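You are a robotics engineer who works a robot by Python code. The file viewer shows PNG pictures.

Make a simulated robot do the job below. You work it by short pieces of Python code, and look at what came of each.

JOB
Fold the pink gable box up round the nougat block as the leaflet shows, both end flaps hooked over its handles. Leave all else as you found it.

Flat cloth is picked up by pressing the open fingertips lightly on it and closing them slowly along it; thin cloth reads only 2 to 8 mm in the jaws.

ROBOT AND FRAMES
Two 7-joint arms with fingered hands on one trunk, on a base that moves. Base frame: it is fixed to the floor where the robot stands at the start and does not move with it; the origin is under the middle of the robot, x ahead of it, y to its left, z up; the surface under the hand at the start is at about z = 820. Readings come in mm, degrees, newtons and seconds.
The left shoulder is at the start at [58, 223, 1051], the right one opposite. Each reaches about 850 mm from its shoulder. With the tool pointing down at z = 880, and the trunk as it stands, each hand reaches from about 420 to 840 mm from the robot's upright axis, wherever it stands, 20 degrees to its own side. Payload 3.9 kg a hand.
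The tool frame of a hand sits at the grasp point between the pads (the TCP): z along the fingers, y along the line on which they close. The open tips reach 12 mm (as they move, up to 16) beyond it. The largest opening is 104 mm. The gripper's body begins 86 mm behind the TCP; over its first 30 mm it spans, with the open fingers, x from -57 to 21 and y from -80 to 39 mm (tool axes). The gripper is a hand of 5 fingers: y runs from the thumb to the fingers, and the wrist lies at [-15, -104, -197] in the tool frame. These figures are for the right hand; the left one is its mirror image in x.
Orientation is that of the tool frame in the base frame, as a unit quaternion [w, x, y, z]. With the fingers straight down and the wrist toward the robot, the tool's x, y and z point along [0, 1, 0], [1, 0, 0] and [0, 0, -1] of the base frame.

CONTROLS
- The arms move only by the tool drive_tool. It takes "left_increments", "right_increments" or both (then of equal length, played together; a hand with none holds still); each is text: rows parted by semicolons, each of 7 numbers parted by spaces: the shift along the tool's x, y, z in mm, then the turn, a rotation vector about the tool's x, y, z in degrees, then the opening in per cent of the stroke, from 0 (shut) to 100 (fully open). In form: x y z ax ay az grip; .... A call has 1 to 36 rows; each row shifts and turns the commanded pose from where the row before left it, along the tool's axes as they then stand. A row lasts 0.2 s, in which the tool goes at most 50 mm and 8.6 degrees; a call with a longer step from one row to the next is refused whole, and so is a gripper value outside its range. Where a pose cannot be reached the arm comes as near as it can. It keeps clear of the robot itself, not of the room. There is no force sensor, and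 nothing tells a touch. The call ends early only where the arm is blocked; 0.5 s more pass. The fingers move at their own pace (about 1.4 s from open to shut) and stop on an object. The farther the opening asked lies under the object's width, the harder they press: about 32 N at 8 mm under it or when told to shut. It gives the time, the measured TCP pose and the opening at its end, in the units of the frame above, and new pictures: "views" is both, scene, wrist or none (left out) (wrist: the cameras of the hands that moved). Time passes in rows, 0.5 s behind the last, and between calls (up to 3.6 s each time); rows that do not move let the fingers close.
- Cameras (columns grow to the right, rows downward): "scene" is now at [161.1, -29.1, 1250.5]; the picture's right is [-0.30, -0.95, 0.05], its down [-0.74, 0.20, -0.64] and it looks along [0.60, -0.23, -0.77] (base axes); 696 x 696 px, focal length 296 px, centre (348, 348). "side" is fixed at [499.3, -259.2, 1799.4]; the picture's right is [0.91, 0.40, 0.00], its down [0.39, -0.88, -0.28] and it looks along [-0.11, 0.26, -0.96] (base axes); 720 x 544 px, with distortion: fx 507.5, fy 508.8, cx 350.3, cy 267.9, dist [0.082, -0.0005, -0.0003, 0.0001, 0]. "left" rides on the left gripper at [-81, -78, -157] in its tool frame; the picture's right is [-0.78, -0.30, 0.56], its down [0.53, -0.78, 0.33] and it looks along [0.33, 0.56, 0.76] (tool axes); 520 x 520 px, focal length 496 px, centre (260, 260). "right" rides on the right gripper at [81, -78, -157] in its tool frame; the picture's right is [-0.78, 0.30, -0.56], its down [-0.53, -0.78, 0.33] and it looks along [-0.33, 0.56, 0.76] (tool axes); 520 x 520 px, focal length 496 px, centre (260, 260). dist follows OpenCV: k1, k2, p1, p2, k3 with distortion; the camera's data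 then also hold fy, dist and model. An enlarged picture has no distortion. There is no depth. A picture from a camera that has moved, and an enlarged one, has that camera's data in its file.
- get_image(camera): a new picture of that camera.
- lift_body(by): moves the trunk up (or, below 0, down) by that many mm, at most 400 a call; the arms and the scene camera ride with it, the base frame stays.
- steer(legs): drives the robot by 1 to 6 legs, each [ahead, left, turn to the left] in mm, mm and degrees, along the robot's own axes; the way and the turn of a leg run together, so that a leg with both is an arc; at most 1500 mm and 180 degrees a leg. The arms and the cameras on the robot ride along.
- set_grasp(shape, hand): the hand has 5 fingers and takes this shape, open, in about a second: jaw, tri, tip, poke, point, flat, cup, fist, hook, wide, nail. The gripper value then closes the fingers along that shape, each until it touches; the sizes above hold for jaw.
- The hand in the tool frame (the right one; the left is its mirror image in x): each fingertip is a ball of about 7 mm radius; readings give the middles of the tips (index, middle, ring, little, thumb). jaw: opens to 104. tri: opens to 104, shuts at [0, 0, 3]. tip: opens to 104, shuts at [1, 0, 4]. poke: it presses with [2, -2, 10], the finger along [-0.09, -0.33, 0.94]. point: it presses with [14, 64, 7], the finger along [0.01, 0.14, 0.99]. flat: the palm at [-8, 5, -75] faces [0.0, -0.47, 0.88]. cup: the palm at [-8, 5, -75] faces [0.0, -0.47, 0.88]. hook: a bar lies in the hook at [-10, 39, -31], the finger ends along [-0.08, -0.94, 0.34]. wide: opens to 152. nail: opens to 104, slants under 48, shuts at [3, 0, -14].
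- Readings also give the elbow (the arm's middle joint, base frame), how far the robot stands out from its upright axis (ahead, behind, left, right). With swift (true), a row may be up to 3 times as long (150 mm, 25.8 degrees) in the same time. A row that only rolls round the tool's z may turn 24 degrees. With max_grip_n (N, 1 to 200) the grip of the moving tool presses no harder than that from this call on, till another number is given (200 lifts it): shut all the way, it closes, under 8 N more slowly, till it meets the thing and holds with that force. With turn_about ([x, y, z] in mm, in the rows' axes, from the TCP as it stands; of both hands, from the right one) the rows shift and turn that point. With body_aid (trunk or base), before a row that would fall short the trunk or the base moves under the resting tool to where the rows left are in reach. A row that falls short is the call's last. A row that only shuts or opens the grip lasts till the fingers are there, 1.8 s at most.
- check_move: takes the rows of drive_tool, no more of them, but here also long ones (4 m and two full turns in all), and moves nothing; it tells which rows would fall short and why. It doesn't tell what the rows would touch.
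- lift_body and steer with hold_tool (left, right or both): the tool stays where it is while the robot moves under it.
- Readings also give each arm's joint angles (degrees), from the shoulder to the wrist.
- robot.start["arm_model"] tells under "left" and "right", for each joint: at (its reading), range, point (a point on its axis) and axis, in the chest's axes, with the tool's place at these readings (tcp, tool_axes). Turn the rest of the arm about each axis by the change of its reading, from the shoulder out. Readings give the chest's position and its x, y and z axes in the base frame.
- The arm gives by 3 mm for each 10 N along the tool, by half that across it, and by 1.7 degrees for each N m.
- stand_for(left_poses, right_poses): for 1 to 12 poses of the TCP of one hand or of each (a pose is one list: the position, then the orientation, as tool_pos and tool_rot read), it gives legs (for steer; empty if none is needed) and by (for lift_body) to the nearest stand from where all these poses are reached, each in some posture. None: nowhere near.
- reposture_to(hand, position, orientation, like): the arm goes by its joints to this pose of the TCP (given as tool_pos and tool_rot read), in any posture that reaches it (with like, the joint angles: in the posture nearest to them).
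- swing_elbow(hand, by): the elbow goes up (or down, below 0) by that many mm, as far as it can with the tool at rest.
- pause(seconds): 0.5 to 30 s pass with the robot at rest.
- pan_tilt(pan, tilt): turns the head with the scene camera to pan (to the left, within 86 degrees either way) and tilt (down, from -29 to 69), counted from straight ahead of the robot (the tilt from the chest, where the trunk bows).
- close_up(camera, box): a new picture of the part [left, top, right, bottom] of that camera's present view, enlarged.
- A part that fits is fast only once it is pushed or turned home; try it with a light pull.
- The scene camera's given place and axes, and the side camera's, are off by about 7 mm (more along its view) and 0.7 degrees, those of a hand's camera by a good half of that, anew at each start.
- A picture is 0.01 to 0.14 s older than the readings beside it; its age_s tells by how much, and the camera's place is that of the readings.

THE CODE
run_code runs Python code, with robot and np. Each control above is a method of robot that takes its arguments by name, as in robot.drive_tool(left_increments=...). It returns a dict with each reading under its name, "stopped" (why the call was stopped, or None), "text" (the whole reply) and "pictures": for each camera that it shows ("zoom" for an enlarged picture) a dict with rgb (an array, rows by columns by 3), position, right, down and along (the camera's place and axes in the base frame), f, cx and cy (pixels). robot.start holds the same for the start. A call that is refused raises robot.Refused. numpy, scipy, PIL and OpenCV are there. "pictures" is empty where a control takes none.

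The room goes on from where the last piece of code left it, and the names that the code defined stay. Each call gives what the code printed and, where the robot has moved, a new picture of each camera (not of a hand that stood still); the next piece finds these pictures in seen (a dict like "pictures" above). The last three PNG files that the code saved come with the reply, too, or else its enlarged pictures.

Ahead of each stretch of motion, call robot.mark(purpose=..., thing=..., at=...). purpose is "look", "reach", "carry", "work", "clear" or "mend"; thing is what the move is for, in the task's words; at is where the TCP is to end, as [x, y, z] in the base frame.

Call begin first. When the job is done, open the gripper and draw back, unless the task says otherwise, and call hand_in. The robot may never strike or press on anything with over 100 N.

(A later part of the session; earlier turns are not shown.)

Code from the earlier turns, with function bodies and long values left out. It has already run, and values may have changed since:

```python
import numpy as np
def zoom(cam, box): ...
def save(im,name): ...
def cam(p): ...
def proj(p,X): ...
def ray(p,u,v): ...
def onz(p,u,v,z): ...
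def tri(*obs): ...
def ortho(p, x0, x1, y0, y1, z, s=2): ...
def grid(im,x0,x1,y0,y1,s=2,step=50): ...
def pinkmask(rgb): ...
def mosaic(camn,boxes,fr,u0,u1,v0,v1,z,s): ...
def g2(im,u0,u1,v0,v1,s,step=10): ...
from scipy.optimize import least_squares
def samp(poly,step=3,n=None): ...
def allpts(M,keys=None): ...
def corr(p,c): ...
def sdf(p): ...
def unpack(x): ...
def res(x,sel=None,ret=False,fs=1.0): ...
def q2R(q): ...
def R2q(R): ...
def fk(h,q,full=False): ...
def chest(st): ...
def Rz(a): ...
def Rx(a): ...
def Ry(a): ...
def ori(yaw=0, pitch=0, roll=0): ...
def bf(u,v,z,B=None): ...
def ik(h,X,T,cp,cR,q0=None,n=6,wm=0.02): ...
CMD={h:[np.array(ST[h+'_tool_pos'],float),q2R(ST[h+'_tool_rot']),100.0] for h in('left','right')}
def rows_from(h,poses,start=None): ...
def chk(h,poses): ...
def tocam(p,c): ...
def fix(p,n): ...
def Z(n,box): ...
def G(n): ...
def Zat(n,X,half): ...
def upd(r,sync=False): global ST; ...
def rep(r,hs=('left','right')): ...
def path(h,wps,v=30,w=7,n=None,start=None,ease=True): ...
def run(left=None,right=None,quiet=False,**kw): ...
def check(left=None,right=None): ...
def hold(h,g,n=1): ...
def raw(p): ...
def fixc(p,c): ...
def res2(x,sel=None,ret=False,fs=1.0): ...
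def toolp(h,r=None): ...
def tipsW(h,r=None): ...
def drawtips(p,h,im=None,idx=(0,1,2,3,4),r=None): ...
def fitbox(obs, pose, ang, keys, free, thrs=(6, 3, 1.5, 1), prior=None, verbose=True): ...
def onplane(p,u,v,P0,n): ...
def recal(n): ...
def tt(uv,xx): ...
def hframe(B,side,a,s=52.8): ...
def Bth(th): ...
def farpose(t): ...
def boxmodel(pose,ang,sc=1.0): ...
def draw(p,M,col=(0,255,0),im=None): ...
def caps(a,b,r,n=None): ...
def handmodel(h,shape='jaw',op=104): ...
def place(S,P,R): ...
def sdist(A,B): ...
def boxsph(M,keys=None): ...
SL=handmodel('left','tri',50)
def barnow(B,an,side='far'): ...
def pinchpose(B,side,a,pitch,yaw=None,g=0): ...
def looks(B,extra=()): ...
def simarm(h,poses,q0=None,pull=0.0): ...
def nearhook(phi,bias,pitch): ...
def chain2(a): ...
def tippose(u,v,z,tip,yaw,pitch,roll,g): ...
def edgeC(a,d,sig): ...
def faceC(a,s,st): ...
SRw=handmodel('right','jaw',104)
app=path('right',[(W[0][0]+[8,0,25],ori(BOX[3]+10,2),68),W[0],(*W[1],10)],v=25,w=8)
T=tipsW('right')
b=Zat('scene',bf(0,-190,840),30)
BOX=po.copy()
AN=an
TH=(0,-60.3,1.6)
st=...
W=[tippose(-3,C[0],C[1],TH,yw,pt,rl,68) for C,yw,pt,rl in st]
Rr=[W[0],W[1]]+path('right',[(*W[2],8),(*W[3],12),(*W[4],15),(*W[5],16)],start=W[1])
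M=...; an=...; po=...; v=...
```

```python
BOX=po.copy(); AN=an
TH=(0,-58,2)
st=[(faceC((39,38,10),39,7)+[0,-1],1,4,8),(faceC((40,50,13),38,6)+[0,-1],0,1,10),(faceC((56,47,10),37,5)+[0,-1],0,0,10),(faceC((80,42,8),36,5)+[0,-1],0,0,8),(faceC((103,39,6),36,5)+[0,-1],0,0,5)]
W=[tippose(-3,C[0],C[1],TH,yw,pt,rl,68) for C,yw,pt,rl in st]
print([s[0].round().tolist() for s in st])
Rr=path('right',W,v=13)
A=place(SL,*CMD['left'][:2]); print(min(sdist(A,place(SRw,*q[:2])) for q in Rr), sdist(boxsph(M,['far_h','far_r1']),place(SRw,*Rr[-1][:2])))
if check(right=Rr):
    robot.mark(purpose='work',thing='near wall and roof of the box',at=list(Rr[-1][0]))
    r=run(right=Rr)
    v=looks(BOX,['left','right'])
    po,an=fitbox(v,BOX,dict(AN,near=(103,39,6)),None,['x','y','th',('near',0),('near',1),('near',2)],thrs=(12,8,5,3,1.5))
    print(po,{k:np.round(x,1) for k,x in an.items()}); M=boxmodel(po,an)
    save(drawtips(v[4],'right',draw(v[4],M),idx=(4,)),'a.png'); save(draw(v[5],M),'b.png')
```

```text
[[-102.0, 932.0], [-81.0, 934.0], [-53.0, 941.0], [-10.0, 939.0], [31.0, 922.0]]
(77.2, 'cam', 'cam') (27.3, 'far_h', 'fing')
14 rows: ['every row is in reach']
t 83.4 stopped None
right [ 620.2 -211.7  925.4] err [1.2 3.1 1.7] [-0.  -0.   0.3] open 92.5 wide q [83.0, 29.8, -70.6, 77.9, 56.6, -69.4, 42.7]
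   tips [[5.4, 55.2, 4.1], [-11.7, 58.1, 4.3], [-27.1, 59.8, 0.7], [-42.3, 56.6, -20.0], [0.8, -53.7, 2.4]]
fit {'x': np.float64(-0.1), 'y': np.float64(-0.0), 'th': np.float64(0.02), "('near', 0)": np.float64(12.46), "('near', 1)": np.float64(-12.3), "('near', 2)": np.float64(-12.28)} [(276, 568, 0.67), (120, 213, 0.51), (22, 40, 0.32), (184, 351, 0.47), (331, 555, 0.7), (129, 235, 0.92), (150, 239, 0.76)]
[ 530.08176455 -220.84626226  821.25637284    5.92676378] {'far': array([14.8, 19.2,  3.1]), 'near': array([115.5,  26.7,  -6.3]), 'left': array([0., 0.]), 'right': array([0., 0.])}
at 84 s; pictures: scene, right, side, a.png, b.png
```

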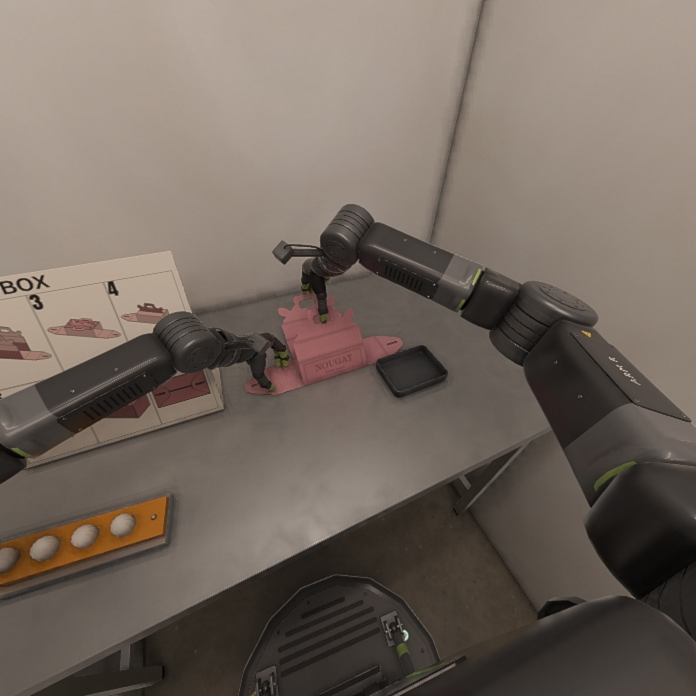

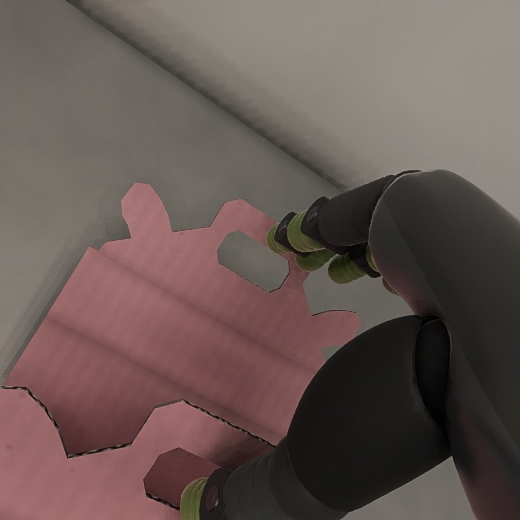

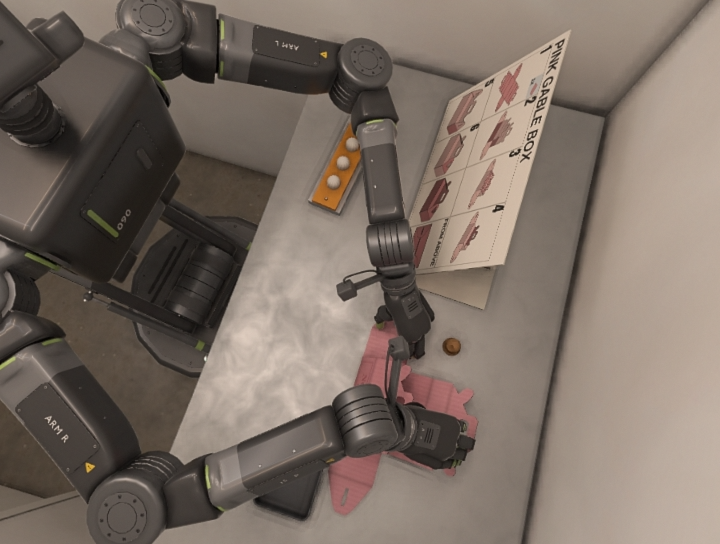

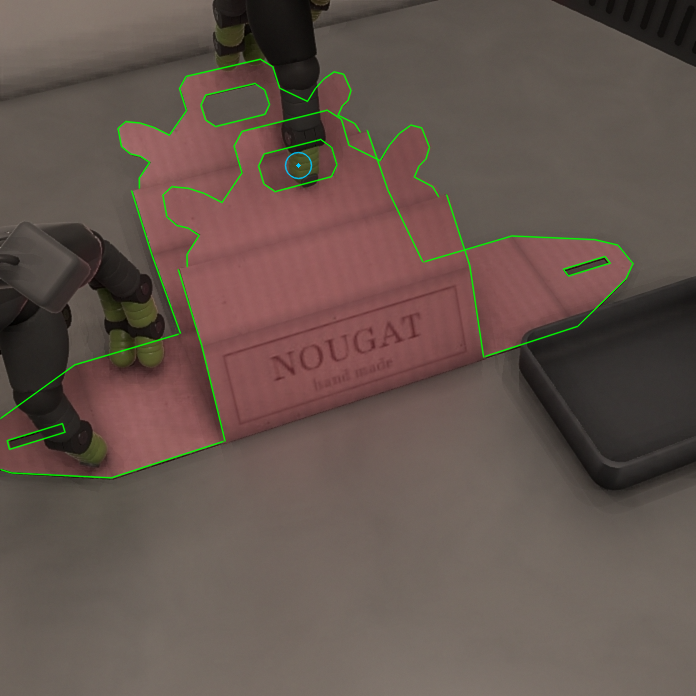

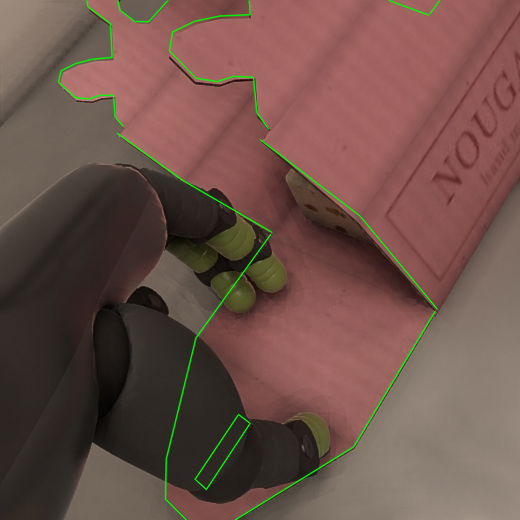

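```python
BOX=po.copy(); AN=an
pr=G('right'); P,R=toolp('right')
for nm,uv in [('wide DIP',(328,163)),('wide PIP',(354,150)),('jaw DIP',(287,222)),('jaw PIP',(313,211))]: print(nm,tt(uv,13).round(1))
def inbox(X): 
    q=Rz(-BOX[3])@(np.array(X)-bf(0,0,0)); return np.array([q[1],q[0],q[2]])
print('tips u,v,z',[inbox(t).round().tolist() for t in tipsW('right')])
def thumb_at(g):  # wide shape, g per cent
    return np.array([0,np.interp(g,[0,68,100],[-8,-58,-81.3]),np.interp(g,[0,68,84,100],[3,2,-3,-12.3])])
def fing_at(g): return np.array([-5,np.interp(g,[0,68,100],[7,58,79]),np.interp(g,[0,68,84,100],[4,4,-2,-12])])
c0=inbox(CMD['right'][0]+CMD['right'][1]@thumb_at(68)); print(c0)
seq=[(c0[1],c0[2],0,76,5),(c0[1],c0[2],0,85,4),(c0[1],c0[2],0,93,3),(c0[1]+1,c0[2],-1,100,2),(c0[1]+2,c0[2]-1,-4,100,1),(c0[1]+4,c0[2]-4,-9,100,0),(c0[1]+6,c0[2]-7,-15,100,0),(c0[1]+7,c0[2]-10,-19,100,0),(c0[1]+7,c0[2]-11,-21,100,0)]
Rr=[tippose(c0[0]+(5-rl)*1.4,v_,z_,thumb_at(g),0,pt,rl,g) for v_,z_,pt,g,rl in seq]
for q in Rr: print(inbox(q[0]).round(),'fingers',inbox(q[0]+q[1]@fing_at(q[2])).round())
SRW=handmodel('right','jaw',147); print(min(sdist(A,place(SRW,*q[:2])) for q in Rr))
if check(right=Rr):
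    robot.mark(purpose='reach',thing='far handle of the box',at=list(Rr[-1][0]))
    r=run(right=Rr)
    print('tips u,v,z',[inbox(t).round().tolist() for t in tipsW('right')])
    v=looks(BOX,['left','right'])
    po,an=fitbox(v,BOX,dict(AN,near=(116,38,0)),None,['x','y','th',('near',0),('near',1),('near',2),('far',0),('far',1)],thrs=(8,5,3,1.5))
    print(po,{k:np.round(x,1) for k,x in an.items()}); M=boxmodel(po,an)
    save(drawtips(v[4],'right',draw(v[4],M)),'a.png')
```

```text
wide DIP [ 13.   73.2 -29.9]
wide PIP [ 13.   69.1 -46. ]
jaw DIP [ 13.   49.8 -12.3]
jaw PIP [ 13.   46.  -30.1]
tips u,v,z [[6.0, 146.0, 922.0], [-11.0, 149.0, 920.0], [-27.0, 151.0, 922.0], [-44.0, 147.0, 942.0], [0.0, 37.0, 923.0]]
[ -3.01913646  31.058      921.73172533]
[ -3.  95. 921.] fingers [ -8. 158. 920.]
[ -1. 101. 918.] fingers [ -7. 171. 920.]
[  0. 107. 914.] fingers [ -5. 182. 921.]
[  2. 113. 908.] fingers [ -4. 192. 918.]
[  3. 113. 903.] fingers [ -2. 193. 909.]
[  4. 113. 893.] fingers [ -1. 193. 892.]
[  4. 112. 882.] fingers [ -1. 192. 873.]
[  4. 111. 874.] fingers [ -1. 190. 859.]
[  4. 110. 870.] fingers [ -1. 188. 853.]
(77.8, 'fing', 'fing')
9 rows: ['every row is in reach']
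t 88.9 stopped None
right [ 639.9 -204.1  870.9] err [1.3 1.5 0.8] [ 0.3  0.1 -0. ] open 151.9 wide q [86.8, 8.0, -71.4, 34.4, 66.0, -77.9, 19.3]
   tips [[5.4, 82.9, -13.8], [-11.2, 82.6, -13.1], [-27.1, 83.3, -17.2], [-45.5, 76.1, -34.8], [5.4, -80.5, -14.2]]
tips u,v,z [[11.0, 193.0, 854.0], [-6.0, 193.0, 853.0], [-22.0, 195.0, 857.0], [-40.0, 194.0, 876.0], [11.0, 41.0, 913.0]]
fit {'x': np.float64(0.2), 'y': np.float64(0.01), 'th': np.float64(-0.05), "('near', 0)": np.float64(4.49), "('near', 1)": np.float64(-12.5), "('near', 2)": np.float64(11.6), "('far', 0)": np.float64(-0.5), "('far', 1)": np.float64(0.63)} [(237, 568, 0.65), (127, 217, 0.47), (22, 38, 0.36), (146, 365, 0.46), (314, 555, 0.69), (137, 240, 0.86), (118, 201, 0.49)]
[ 530.28379838 -220.83976816  821.25637284    5.87483265] {'far': array([14.3, 19.8,  3.1]), 'near': array([120.5,  25.5,  11.6]), 'left': array([0., 0.]), 'right': array([0., 0.])}
at 89 s; pictures: scene, right, side, a.png
```

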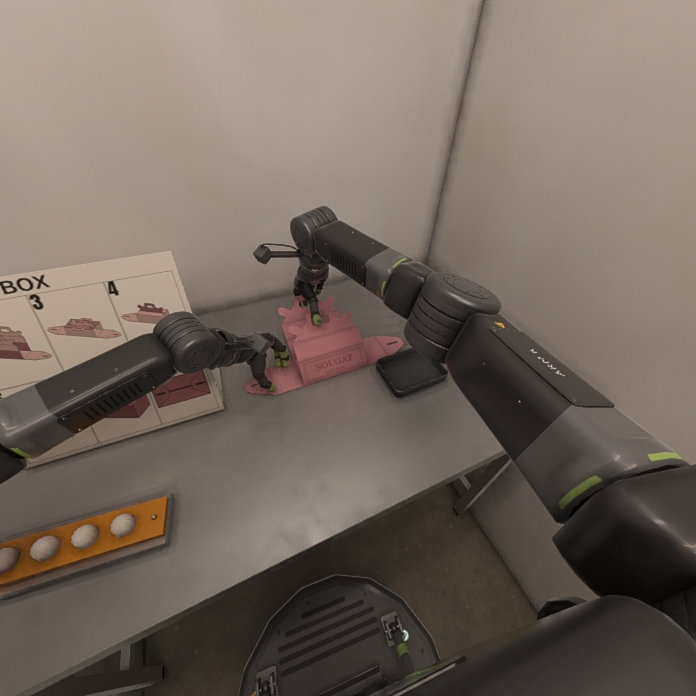

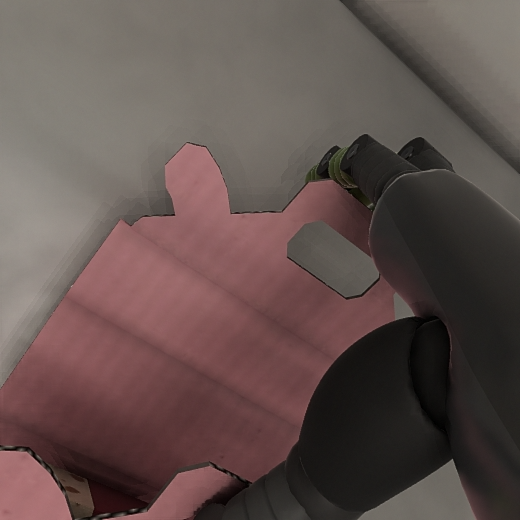

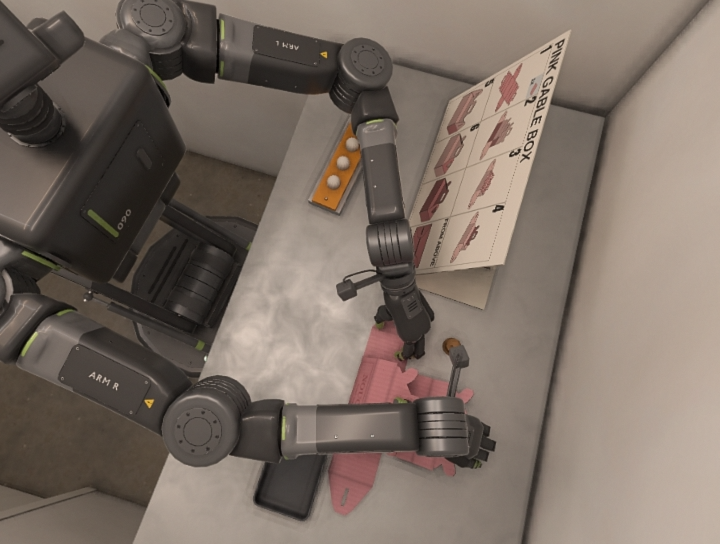

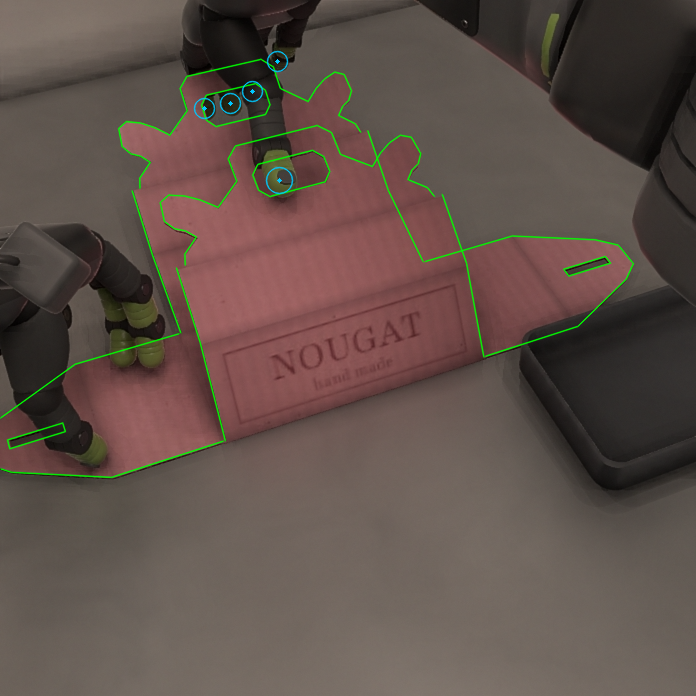

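```python
BOX=po.copy(); AN=an
def thumb_at(g): return np.array([0,np.interp(g,[0,68,100],[-8,-59,-82]),np.interp(g,[0,68,84,100],[3,2,-3,-13])])
def fing_at(g): return np.array([-5,np.interp(g,[0,68,100],[7,58,83]),np.interp(g,[0,68,84,100],[4,4,-2,-13.4])])
print(inbox(CMD['right'][0]+CMD['right'][1]@fing_at(100)))
seq=[(184,854,-21,100),(172,868,-19,100),(153,889,-15,98),(121,909,-8,92),(88,920,-2,84)]
W=[tippose(u_,v_,z_,fing_at(g),0,pt,rl,g) for (v_,z_,pt,g),u_,rl in zip(seq,(-1,-1,-1,-1,-1),(0,0,0,0,0))]
for q in W: print(inbox(q[0]).round(),'thumb',inbox(q[0]+q[1]@thumb_at(q[2])).round())
Rr=path('right',W,v=13)
print(min(sdist(A,place(SRW,*q[:2])) for q in Rr))
if check(right=Rr):
    robot.mark(purpose='work',thing='far wall of the box',at=list(Rr[-1][0]))
    r=run(right=Rr)
    print('tips u,v,z',[inbox(t).round().tolist() for t in tipsW('right')])
    v=looks(BOX,['left','right'])
    po,an=fitbox(v,BOX,dict(AN,near=(88,10,0),far=(52,30,9)),None,['x','y','th',('near',0),('near',1),('near',2),('far',0),('far',1),('far',2)],thrs=(12,8,5,3,1.5))
    print(po,{k:np.round(x,1) for k,x in an.items()}); M=boxmodel(po,an)
    save(drawtips(v[4],'right',draw(v[4],M)),'a.png'); save(draw(v[5],M),'b.png'); save(draw(v[6],M),'c.png')
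```

```text
[-8.31039366e-01  1.91638676e+02  8.52878810e+02]
[  4. 102. 871.] thumb [  4.  30. 913.]
[  4.  89. 882.] thumb [  4.  16. 921.]
[  4.  71. 899.] thumb [  4.  -4. 931.]
[  4.  44. 912.] thumb [  4. -30. 931.]
[  4.  17. 920.] thumb [  4. -53. 926.]
(38.9, 'cam', 'cam')
10 rows: ['every row is in reach']
t 91.7 stopped None
right [ 547.5 -213.8  919.2] err [ 0.2  1.3 -1.3] [ 0.2  0.  -0. ] open 144.6 wide q [82.4, 35.7, -73.3, 96.2, 53.3, -78.6, 52.9]
   tips [[5.4, 77.5, -9.6], [-10.9, 79.9, -10.5], [-26.5, 75.6, -8.9], [-43.2, 71.4, -30.1], [0.1, -75.3, -9.2]]
tips u,v,z [[11.0, 96.0, 926.0], [-6.0, 98.0, 927.0], [-21.0, 94.0, 925.0], [-38.0, 90.0, 947.0], [5.0, -57.0, 931.0]]
fit {'x': np.float64(-0.14), 'y': np.float64(-0.04), 'th': np.float64(-0.04), "('near', 0)": np.float64(2.85), "('near', 1)": np.float64(-10.77), "('near', 2)": np.float64(-0.09), "('far', 0)": np.float64(-10.15), "('far', 1)": np.float64(17.26), "('far', 2)": np.float64(-1.21)} [(363, 568, 0.59), (213, 253, 0.43), (98, 160, 0.33), (156, 277, 0.47), (276, 555, 0.75), (83, 189, 0.83), (130, 271, 0.8)]
[ 530.14334726 -220.87661472  821.25637284    5.83154166] {'far': array([41.9, 47.3,  7.8]), 'near': array([90.8, -0.8, -0.1]), 'left': array([0., 0.]), 'right': array([0., 0.])}
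at 92 s; pictures: scene, right, side, a.png, b.png, c.png
```

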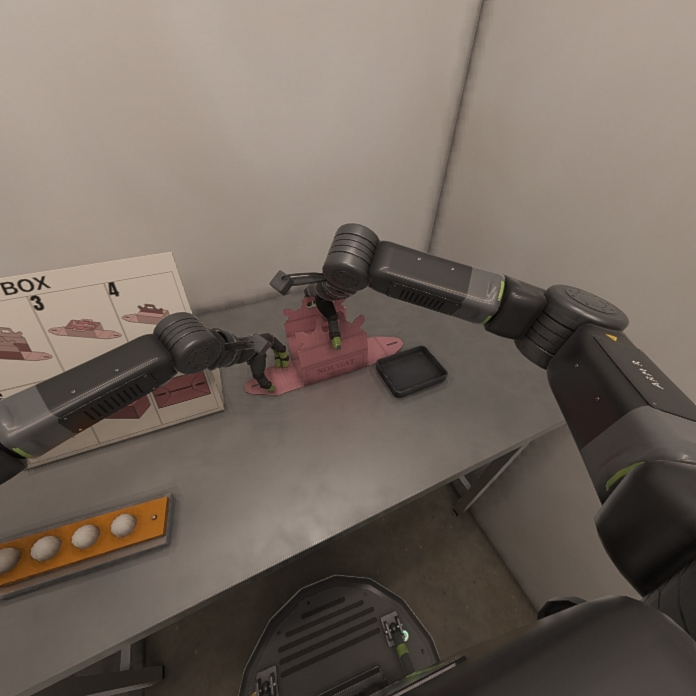

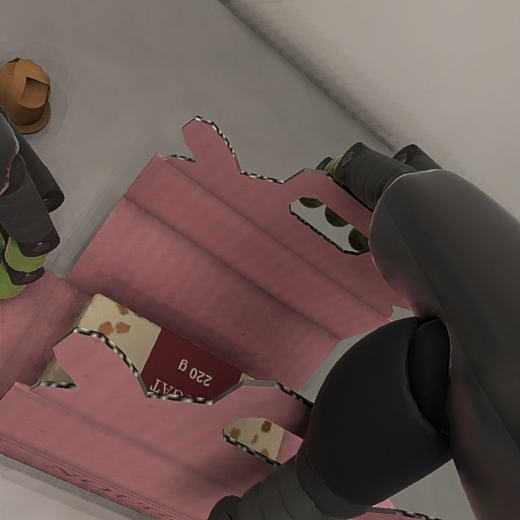

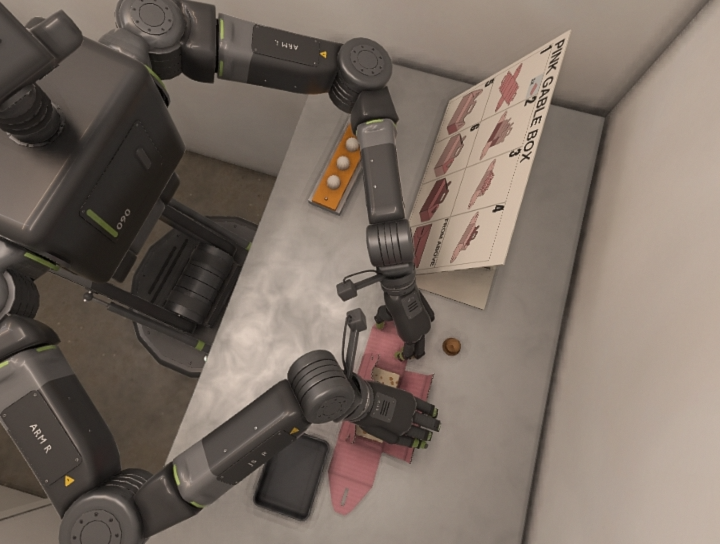

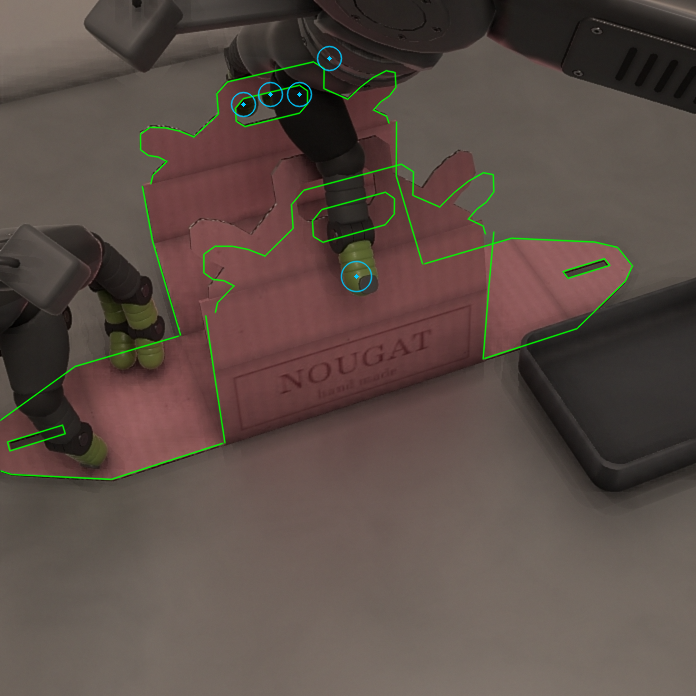

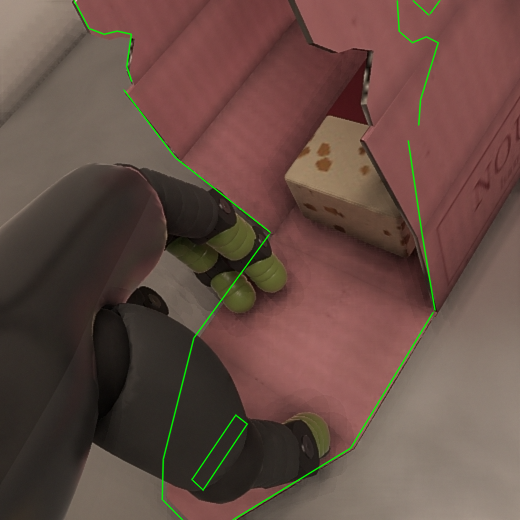

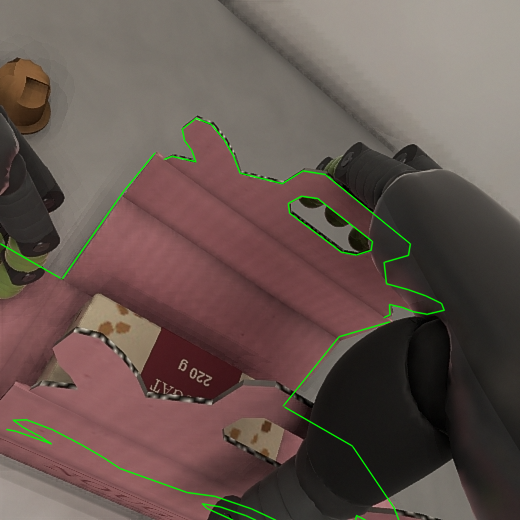

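```python
def mkfree(pose,ang,free,x):
    po=np.array(pose,float); an={k:list(map(float,v)) for k,v in ang.items()}
    for f,d in zip(free,x):
        if isinstance(f,str): po[['x','y','z','th'].index(f)]+=d
        else: an[f[0]][f[1]]+=d
    return po,an
def fitpts(obs,pose,ang,free,prior=30):
    def f(x):
        Mx=boxmodel(*mkfree(pose,ang,free,x))
        return np.concatenate([(proj(p,Mx[k][i])[0]-uv)*np.linalg.norm(Mx[k][i]-p['position'])/p['f'] for p,k,i,uv in obs]+[x/prior])
    s=least_squares(f,np.zeros(len(free))); print('resid',np.hypot(*s.fun[:2*len(obs)].reshape(-1,2).T).round(1)); return mkfree(pose,ang,free,s.x)
obs=[(v[4],'near_h',10,(247,232)),(v[4],'near_h',11,(276,208)),(v[4],'near_h',7,(200,220)),(v[4],'near_r1',1,(200,301)),(v[4],'near_h',20,(464,151)),(v[4],'near_h',17,(421,189)),
(v[5],'near_r1',1,(364,140)),(v[6],'near_h',10,(148,396)),(v[6],'near_h',11,(212,402)),(v[6],'near_h',13,(245,382))]
po,an=fitpts(obs,po,an,[('near',0),('near',1),('near',2)]); print({k:np.round(x,1) for k,x in an.items()}); M=boxmodel(po,an)
save(drawtips(v[4],'right',draw(v[4],M)),'a.png'); save(draw(v[5],M),'b.png')
for s in('near','far'):
    b,e,n=chain2(an[s]); print(s,'base',b.round(),'top',(b+59.8*e).round())
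```

```text
resid [2.9 0.9 1.  1.5 2.2 0.4 1.  0.7 0.6 7.6]
{'far': array([41.9, 47.3,  7.8]), 'near': array([ 85. ,  33.1, -12.4]), 'left': array([0., 0.]), 'right': array([0., 0.])}
near base [ 27. 911.] top [ 11. 969.]
far base [ 83. 898.] top [ 76. 957.]
at 92 s; pictures: a.png, b.png
```

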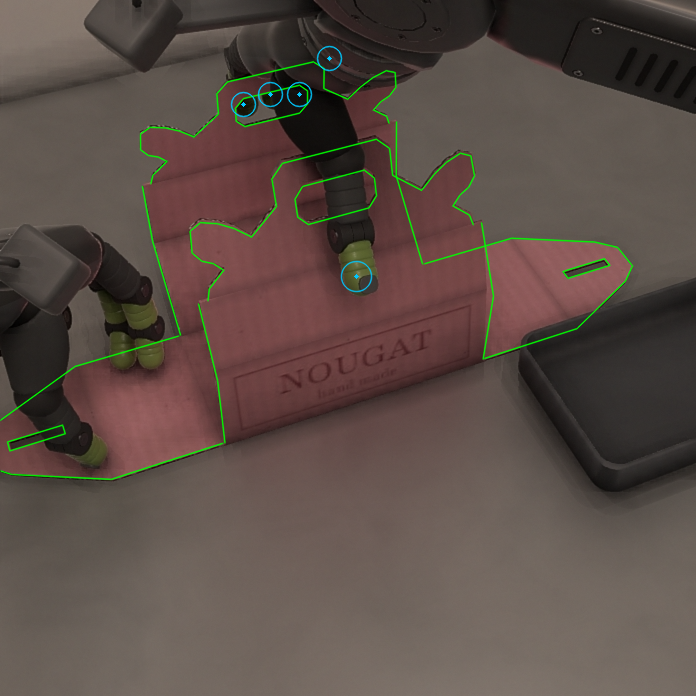

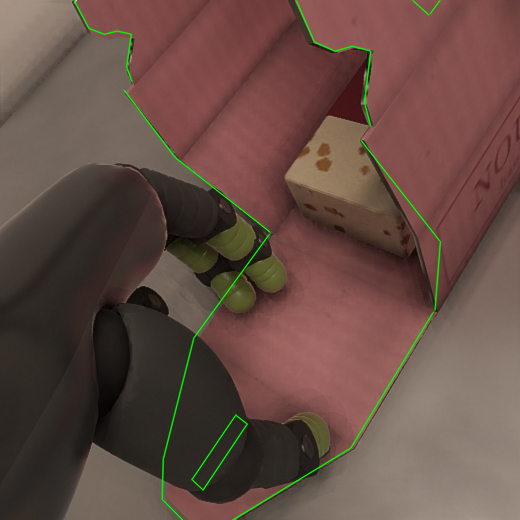

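```python
obs2=obs[:-1]+[(v[5],'near_r1',0,(416,229))]
po,an=fitpts(obs2,po,an,[('near',0),('near',1),('near',2)]); print({k:np.round(x,1) for k,x in an.items()}); M=boxmodel(po,an)
BOX=po.copy(); AN=an
for s in('near','far'):
    b,e,n=chain2(an[s]); print(s,'base',b.round(),'hole low',(b+25.4*e).round(),'top',(b+59.8*e).round())
def tipsnow(h):
    t=robot.check_move(**{h+'_increments':'0 0 0 0 0 0 %f'%CMD[h][2]})['text']; import ast
    return np.array(ast.literal_eval(t.split('(base frame): ')[1].split('\n')[0]))
print([inbox(t).round().tolist() for t in tipsnow('right')])
a=Z('right',[150,330,340,520]); b=Zat('scene',bf(0,-20,945),35); save(a['rgb'],'a.png'); save(draw(b,M),'b.png')
```

```text
resid [2.3 2.6 0.6 0.9 1.5 1.5 2.1 0.7 1.4 1.6]
{'far': array([41.9, 47.3,  7.8]), 'near': array([91.6, 14.5, -0.1]), 'left': array([0., 0.]), 'right': array([0., 0.])}
near base [ 29. 915.] hole low [ 22. 939.] top [ 12. 972.]
far base [ 83. 898.] hole low [ 80. 923.] top [ 76. 957.]
[[11.0, 95.0, 928.0], [-5.0, 97.0, 928.0], [-22.0, 93.0, 929.0], [-37.0, 90.0, 949.0], [6.0, -57.0, 933.0]]
at 92 s; pictures: scene, side, a.png, b.png
```

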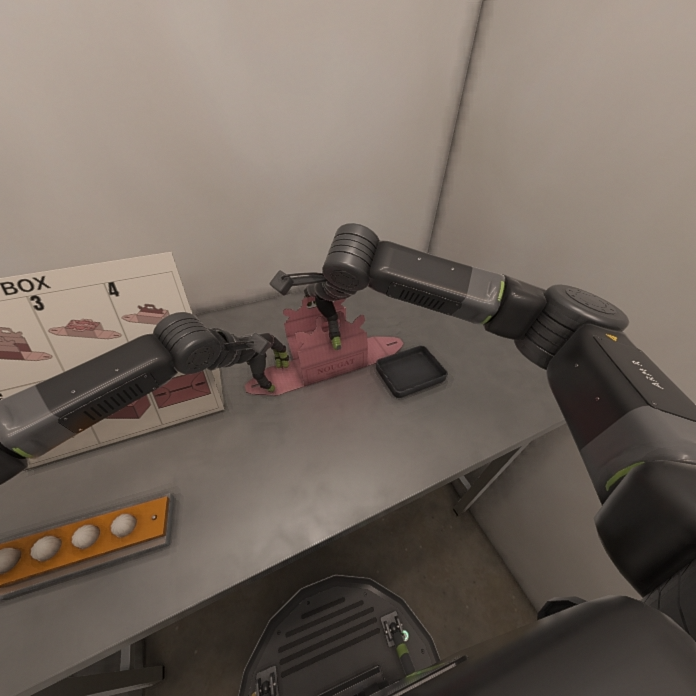

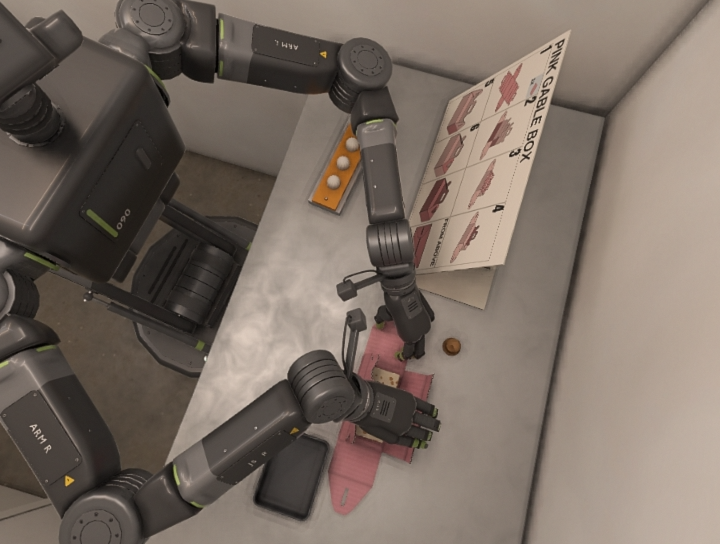

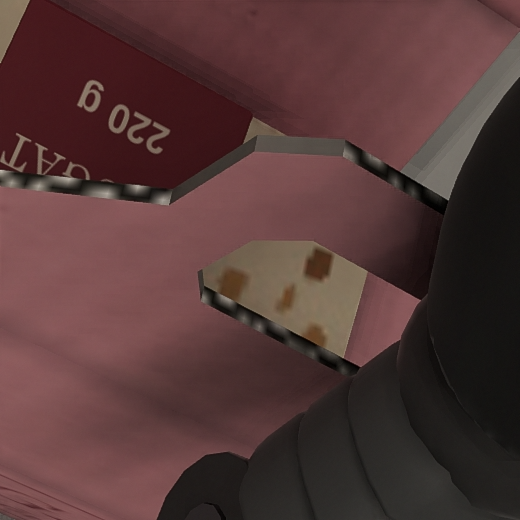

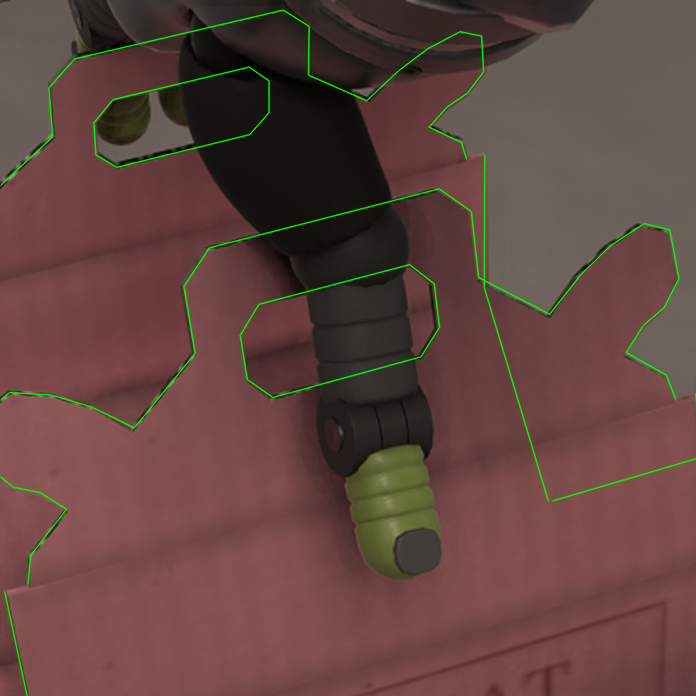

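```python
O=ori(BOX[3])
seq=[(16,923,78),(14,930,68),(12,937,58),(10,944,48),(9,948,40),(8,949,36),(8,949,36)]
Rr=[(bf(2,v_,z_),O,g) for v_,z_,g in seq]
robot.mark(purpose='work',thing='both handles of the box',at=list(Rr[-1][0]))
r=run(right=Rr)
print('tips u,v,z',[inbox(t).round().tolist() for t in tipsW('right')])
v=[Zat('scene',bf(0,0,910),50),G('left'),G('right'),Zat('side',bf(0,0,900),60)]
Mg=boxmodel(BOX,dict(AN,far=(66,36,3)))
save(drawtips(v[0],'right',draw(v[0],Mg)),'a.png'); save(draw(v[1],Mg),'b.png')
```

```text
t 93.6 stopped None
right [ 538.  -217.8  949.5] err [0.1 0.3 0.5] [-0.2  0.1  0. ] open 126.8 wide q [84.3, 37.3, -71.6, 100.3, 53.7, -81.5, 53.9]
   tips [[5.4, 63.8, -3.4], [-11.3, 67.4, -2.9], [-26.7, 68.8, -6.3], [-42.8, 65.0, -24.9], [-0.5, -55.4, 0.8]]
tips u,v,z [[8.0, 72.0, 953.0], [-9.0, 76.0, 952.0], [-24.0, 77.0, 956.0], [-40.0, 73.0, 974.0], [2.0, -47.0, 949.0]]
at 94 s; pictures: scene, right, side, a.png, b.png
```

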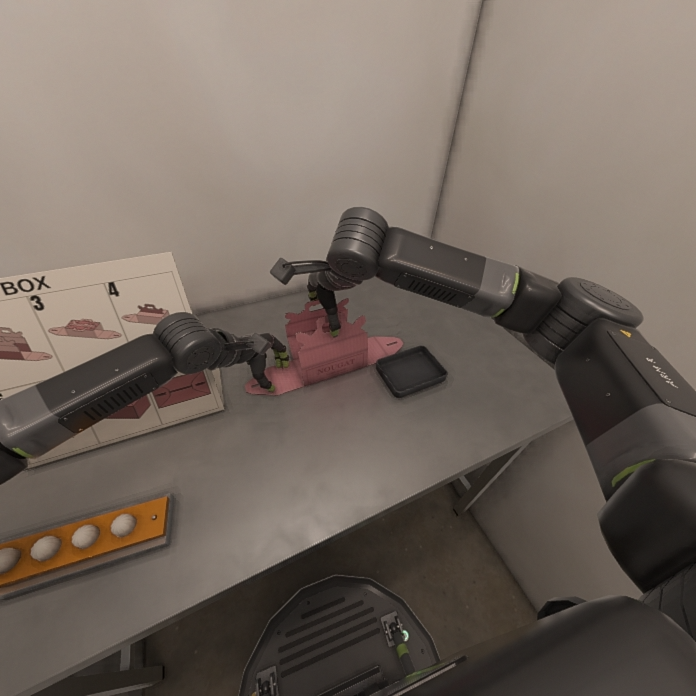

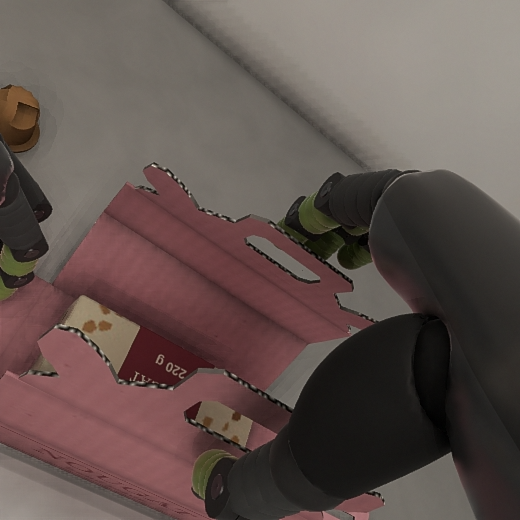

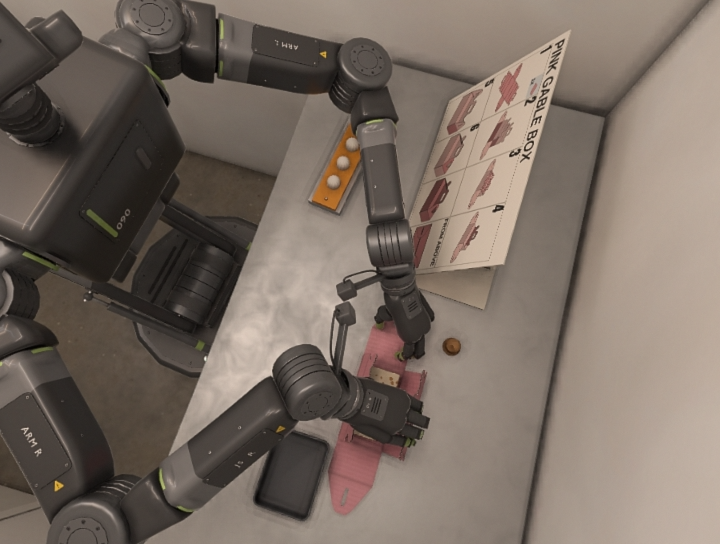

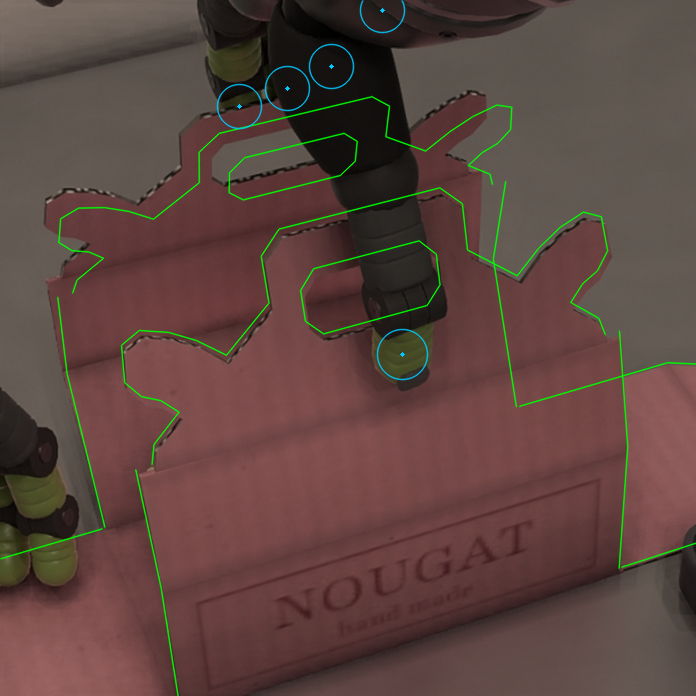

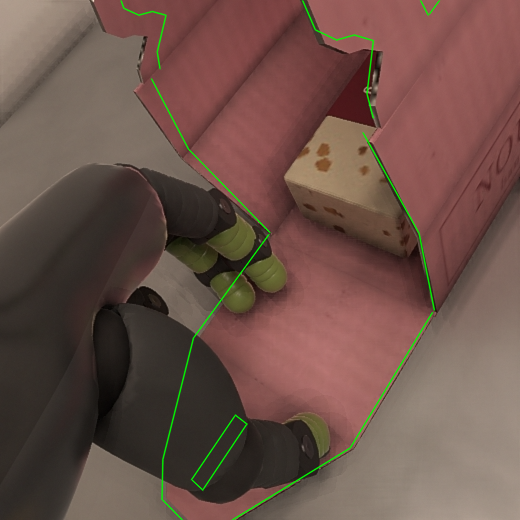

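```python
print([inbox(t).round().tolist() for t in tipsnow('right')])
v=[Zat('scene',bf(0,0,910),50),G('left'),G('right'),Zat('side',bf(0,0,900),60)]
save(v[0]['rgb'],'a.png'); save(v[1]['rgb'],'b.png'); save(v[2]['rgb'],'c.png')
```

```text
[[9.0, 34.0, 946.0], [-8.0, 34.0, 947.0], [-23.0, 71.0, 952.0], [-40.0, 32.0, 962.0], [4.0, -13.0, 948.0]]
at 96 s; pictures: scene, right, side, a.png, b.png, c.png
```

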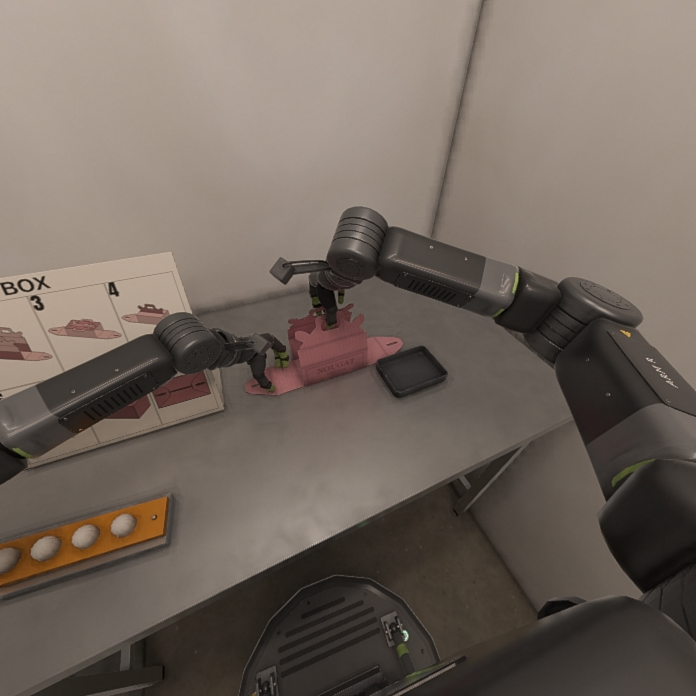

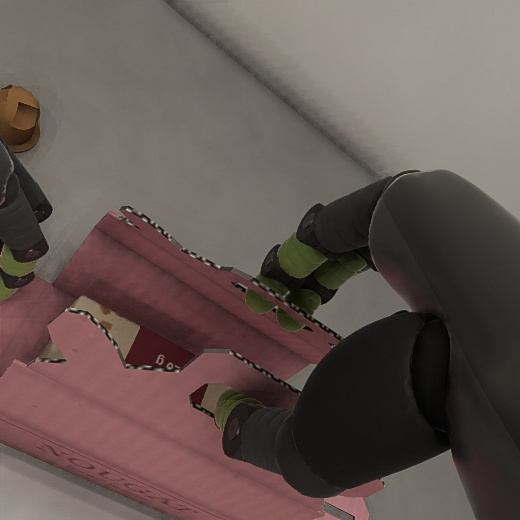

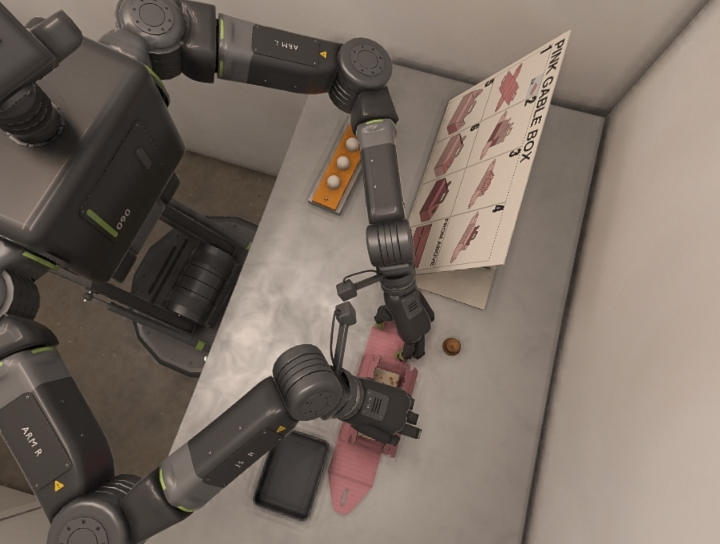

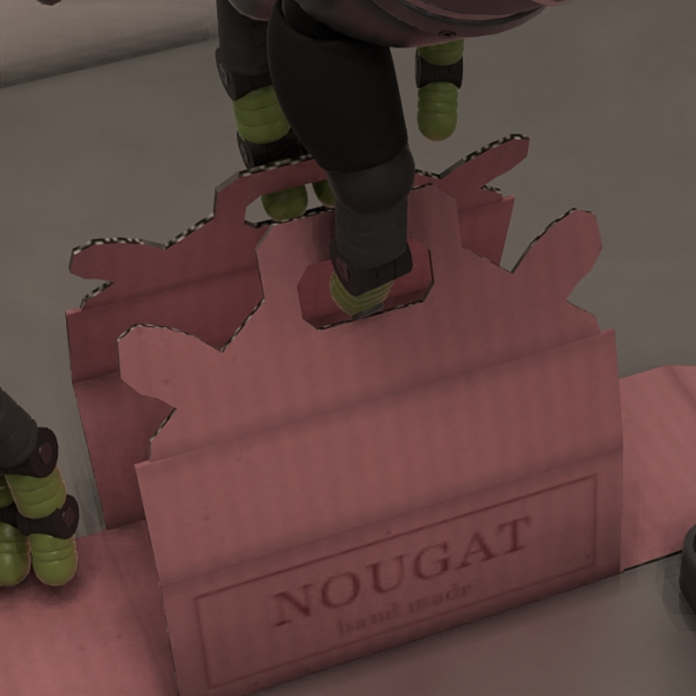

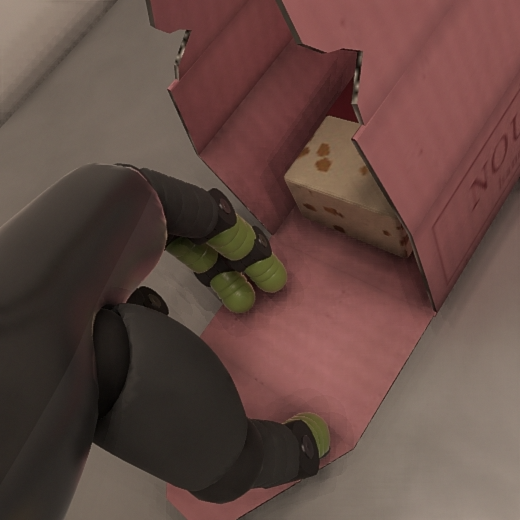

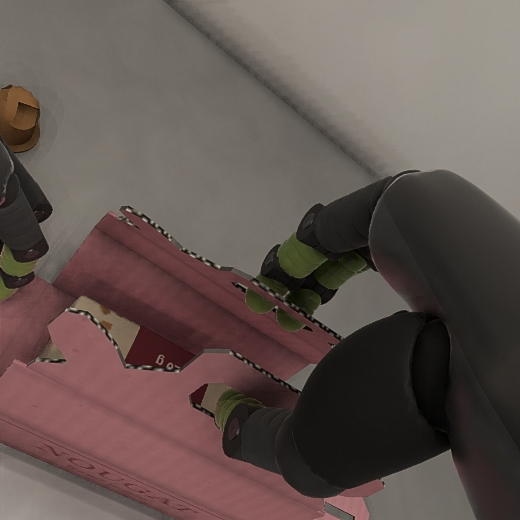

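```python
Rr=path('right',[(bf(1,4,943),O,36),(bf(1,-1,935),O,36)],v=4)
robot.mark(purpose='work',thing='both roofs of the box',at=list(Rr[-1][0]))
r=run(right=Rr)
print('tips u,v,z',[inbox(t).round().tolist() for t in tipsW('right')])
print([inbox(t).round().tolist() for t in tipsnow('right')])
v=[Zat('scene',bf(0,0,910),50),G('left'),G('right'),Zat('side',bf(0,0,900),60)]
Mg=boxmodel(BOX,dict(AN,far=(70,58,0),near=(70,58,0)))
save(drawtips(v[0],'right',draw(v[0],Mg)),'a.png'); save(draw(v[1],Mg),'b.png')
```

```text
t 97.3 stopped None
right [ 529.5 -217.6  938.2] err [0.5 2.4 3.2] [-0.2 -0.   0. ] open 39.6 wide q [82.7, 38.5, -71.8, 102.6, 52.5, -81.1, 55.2]
   tips [[6.2, 26.1, 4.1], [-11.2, 25.8, 3.1], [-26.6, 62.6, -1.9], [-42.8, 23.1, -11.8], [0.4, -24.4, 2.5]]
tips u,v,z [[10.0, 26.0, 934.0], [-8.0, 25.0, 935.0], [-23.0, 62.0, 940.0], [-39.0, 23.0, 950.0], [4.0, -25.0, 936.0]]
[[8.0, 25.0, 932.0], [-9.0, 25.0, 933.0], [-25.0, 62.0, 938.0], [-41.0, 22.0, 948.0], [2.0, -25.0, 934.0]]
at 97 s; pictures: scene, right, side, a.png, b.png
```

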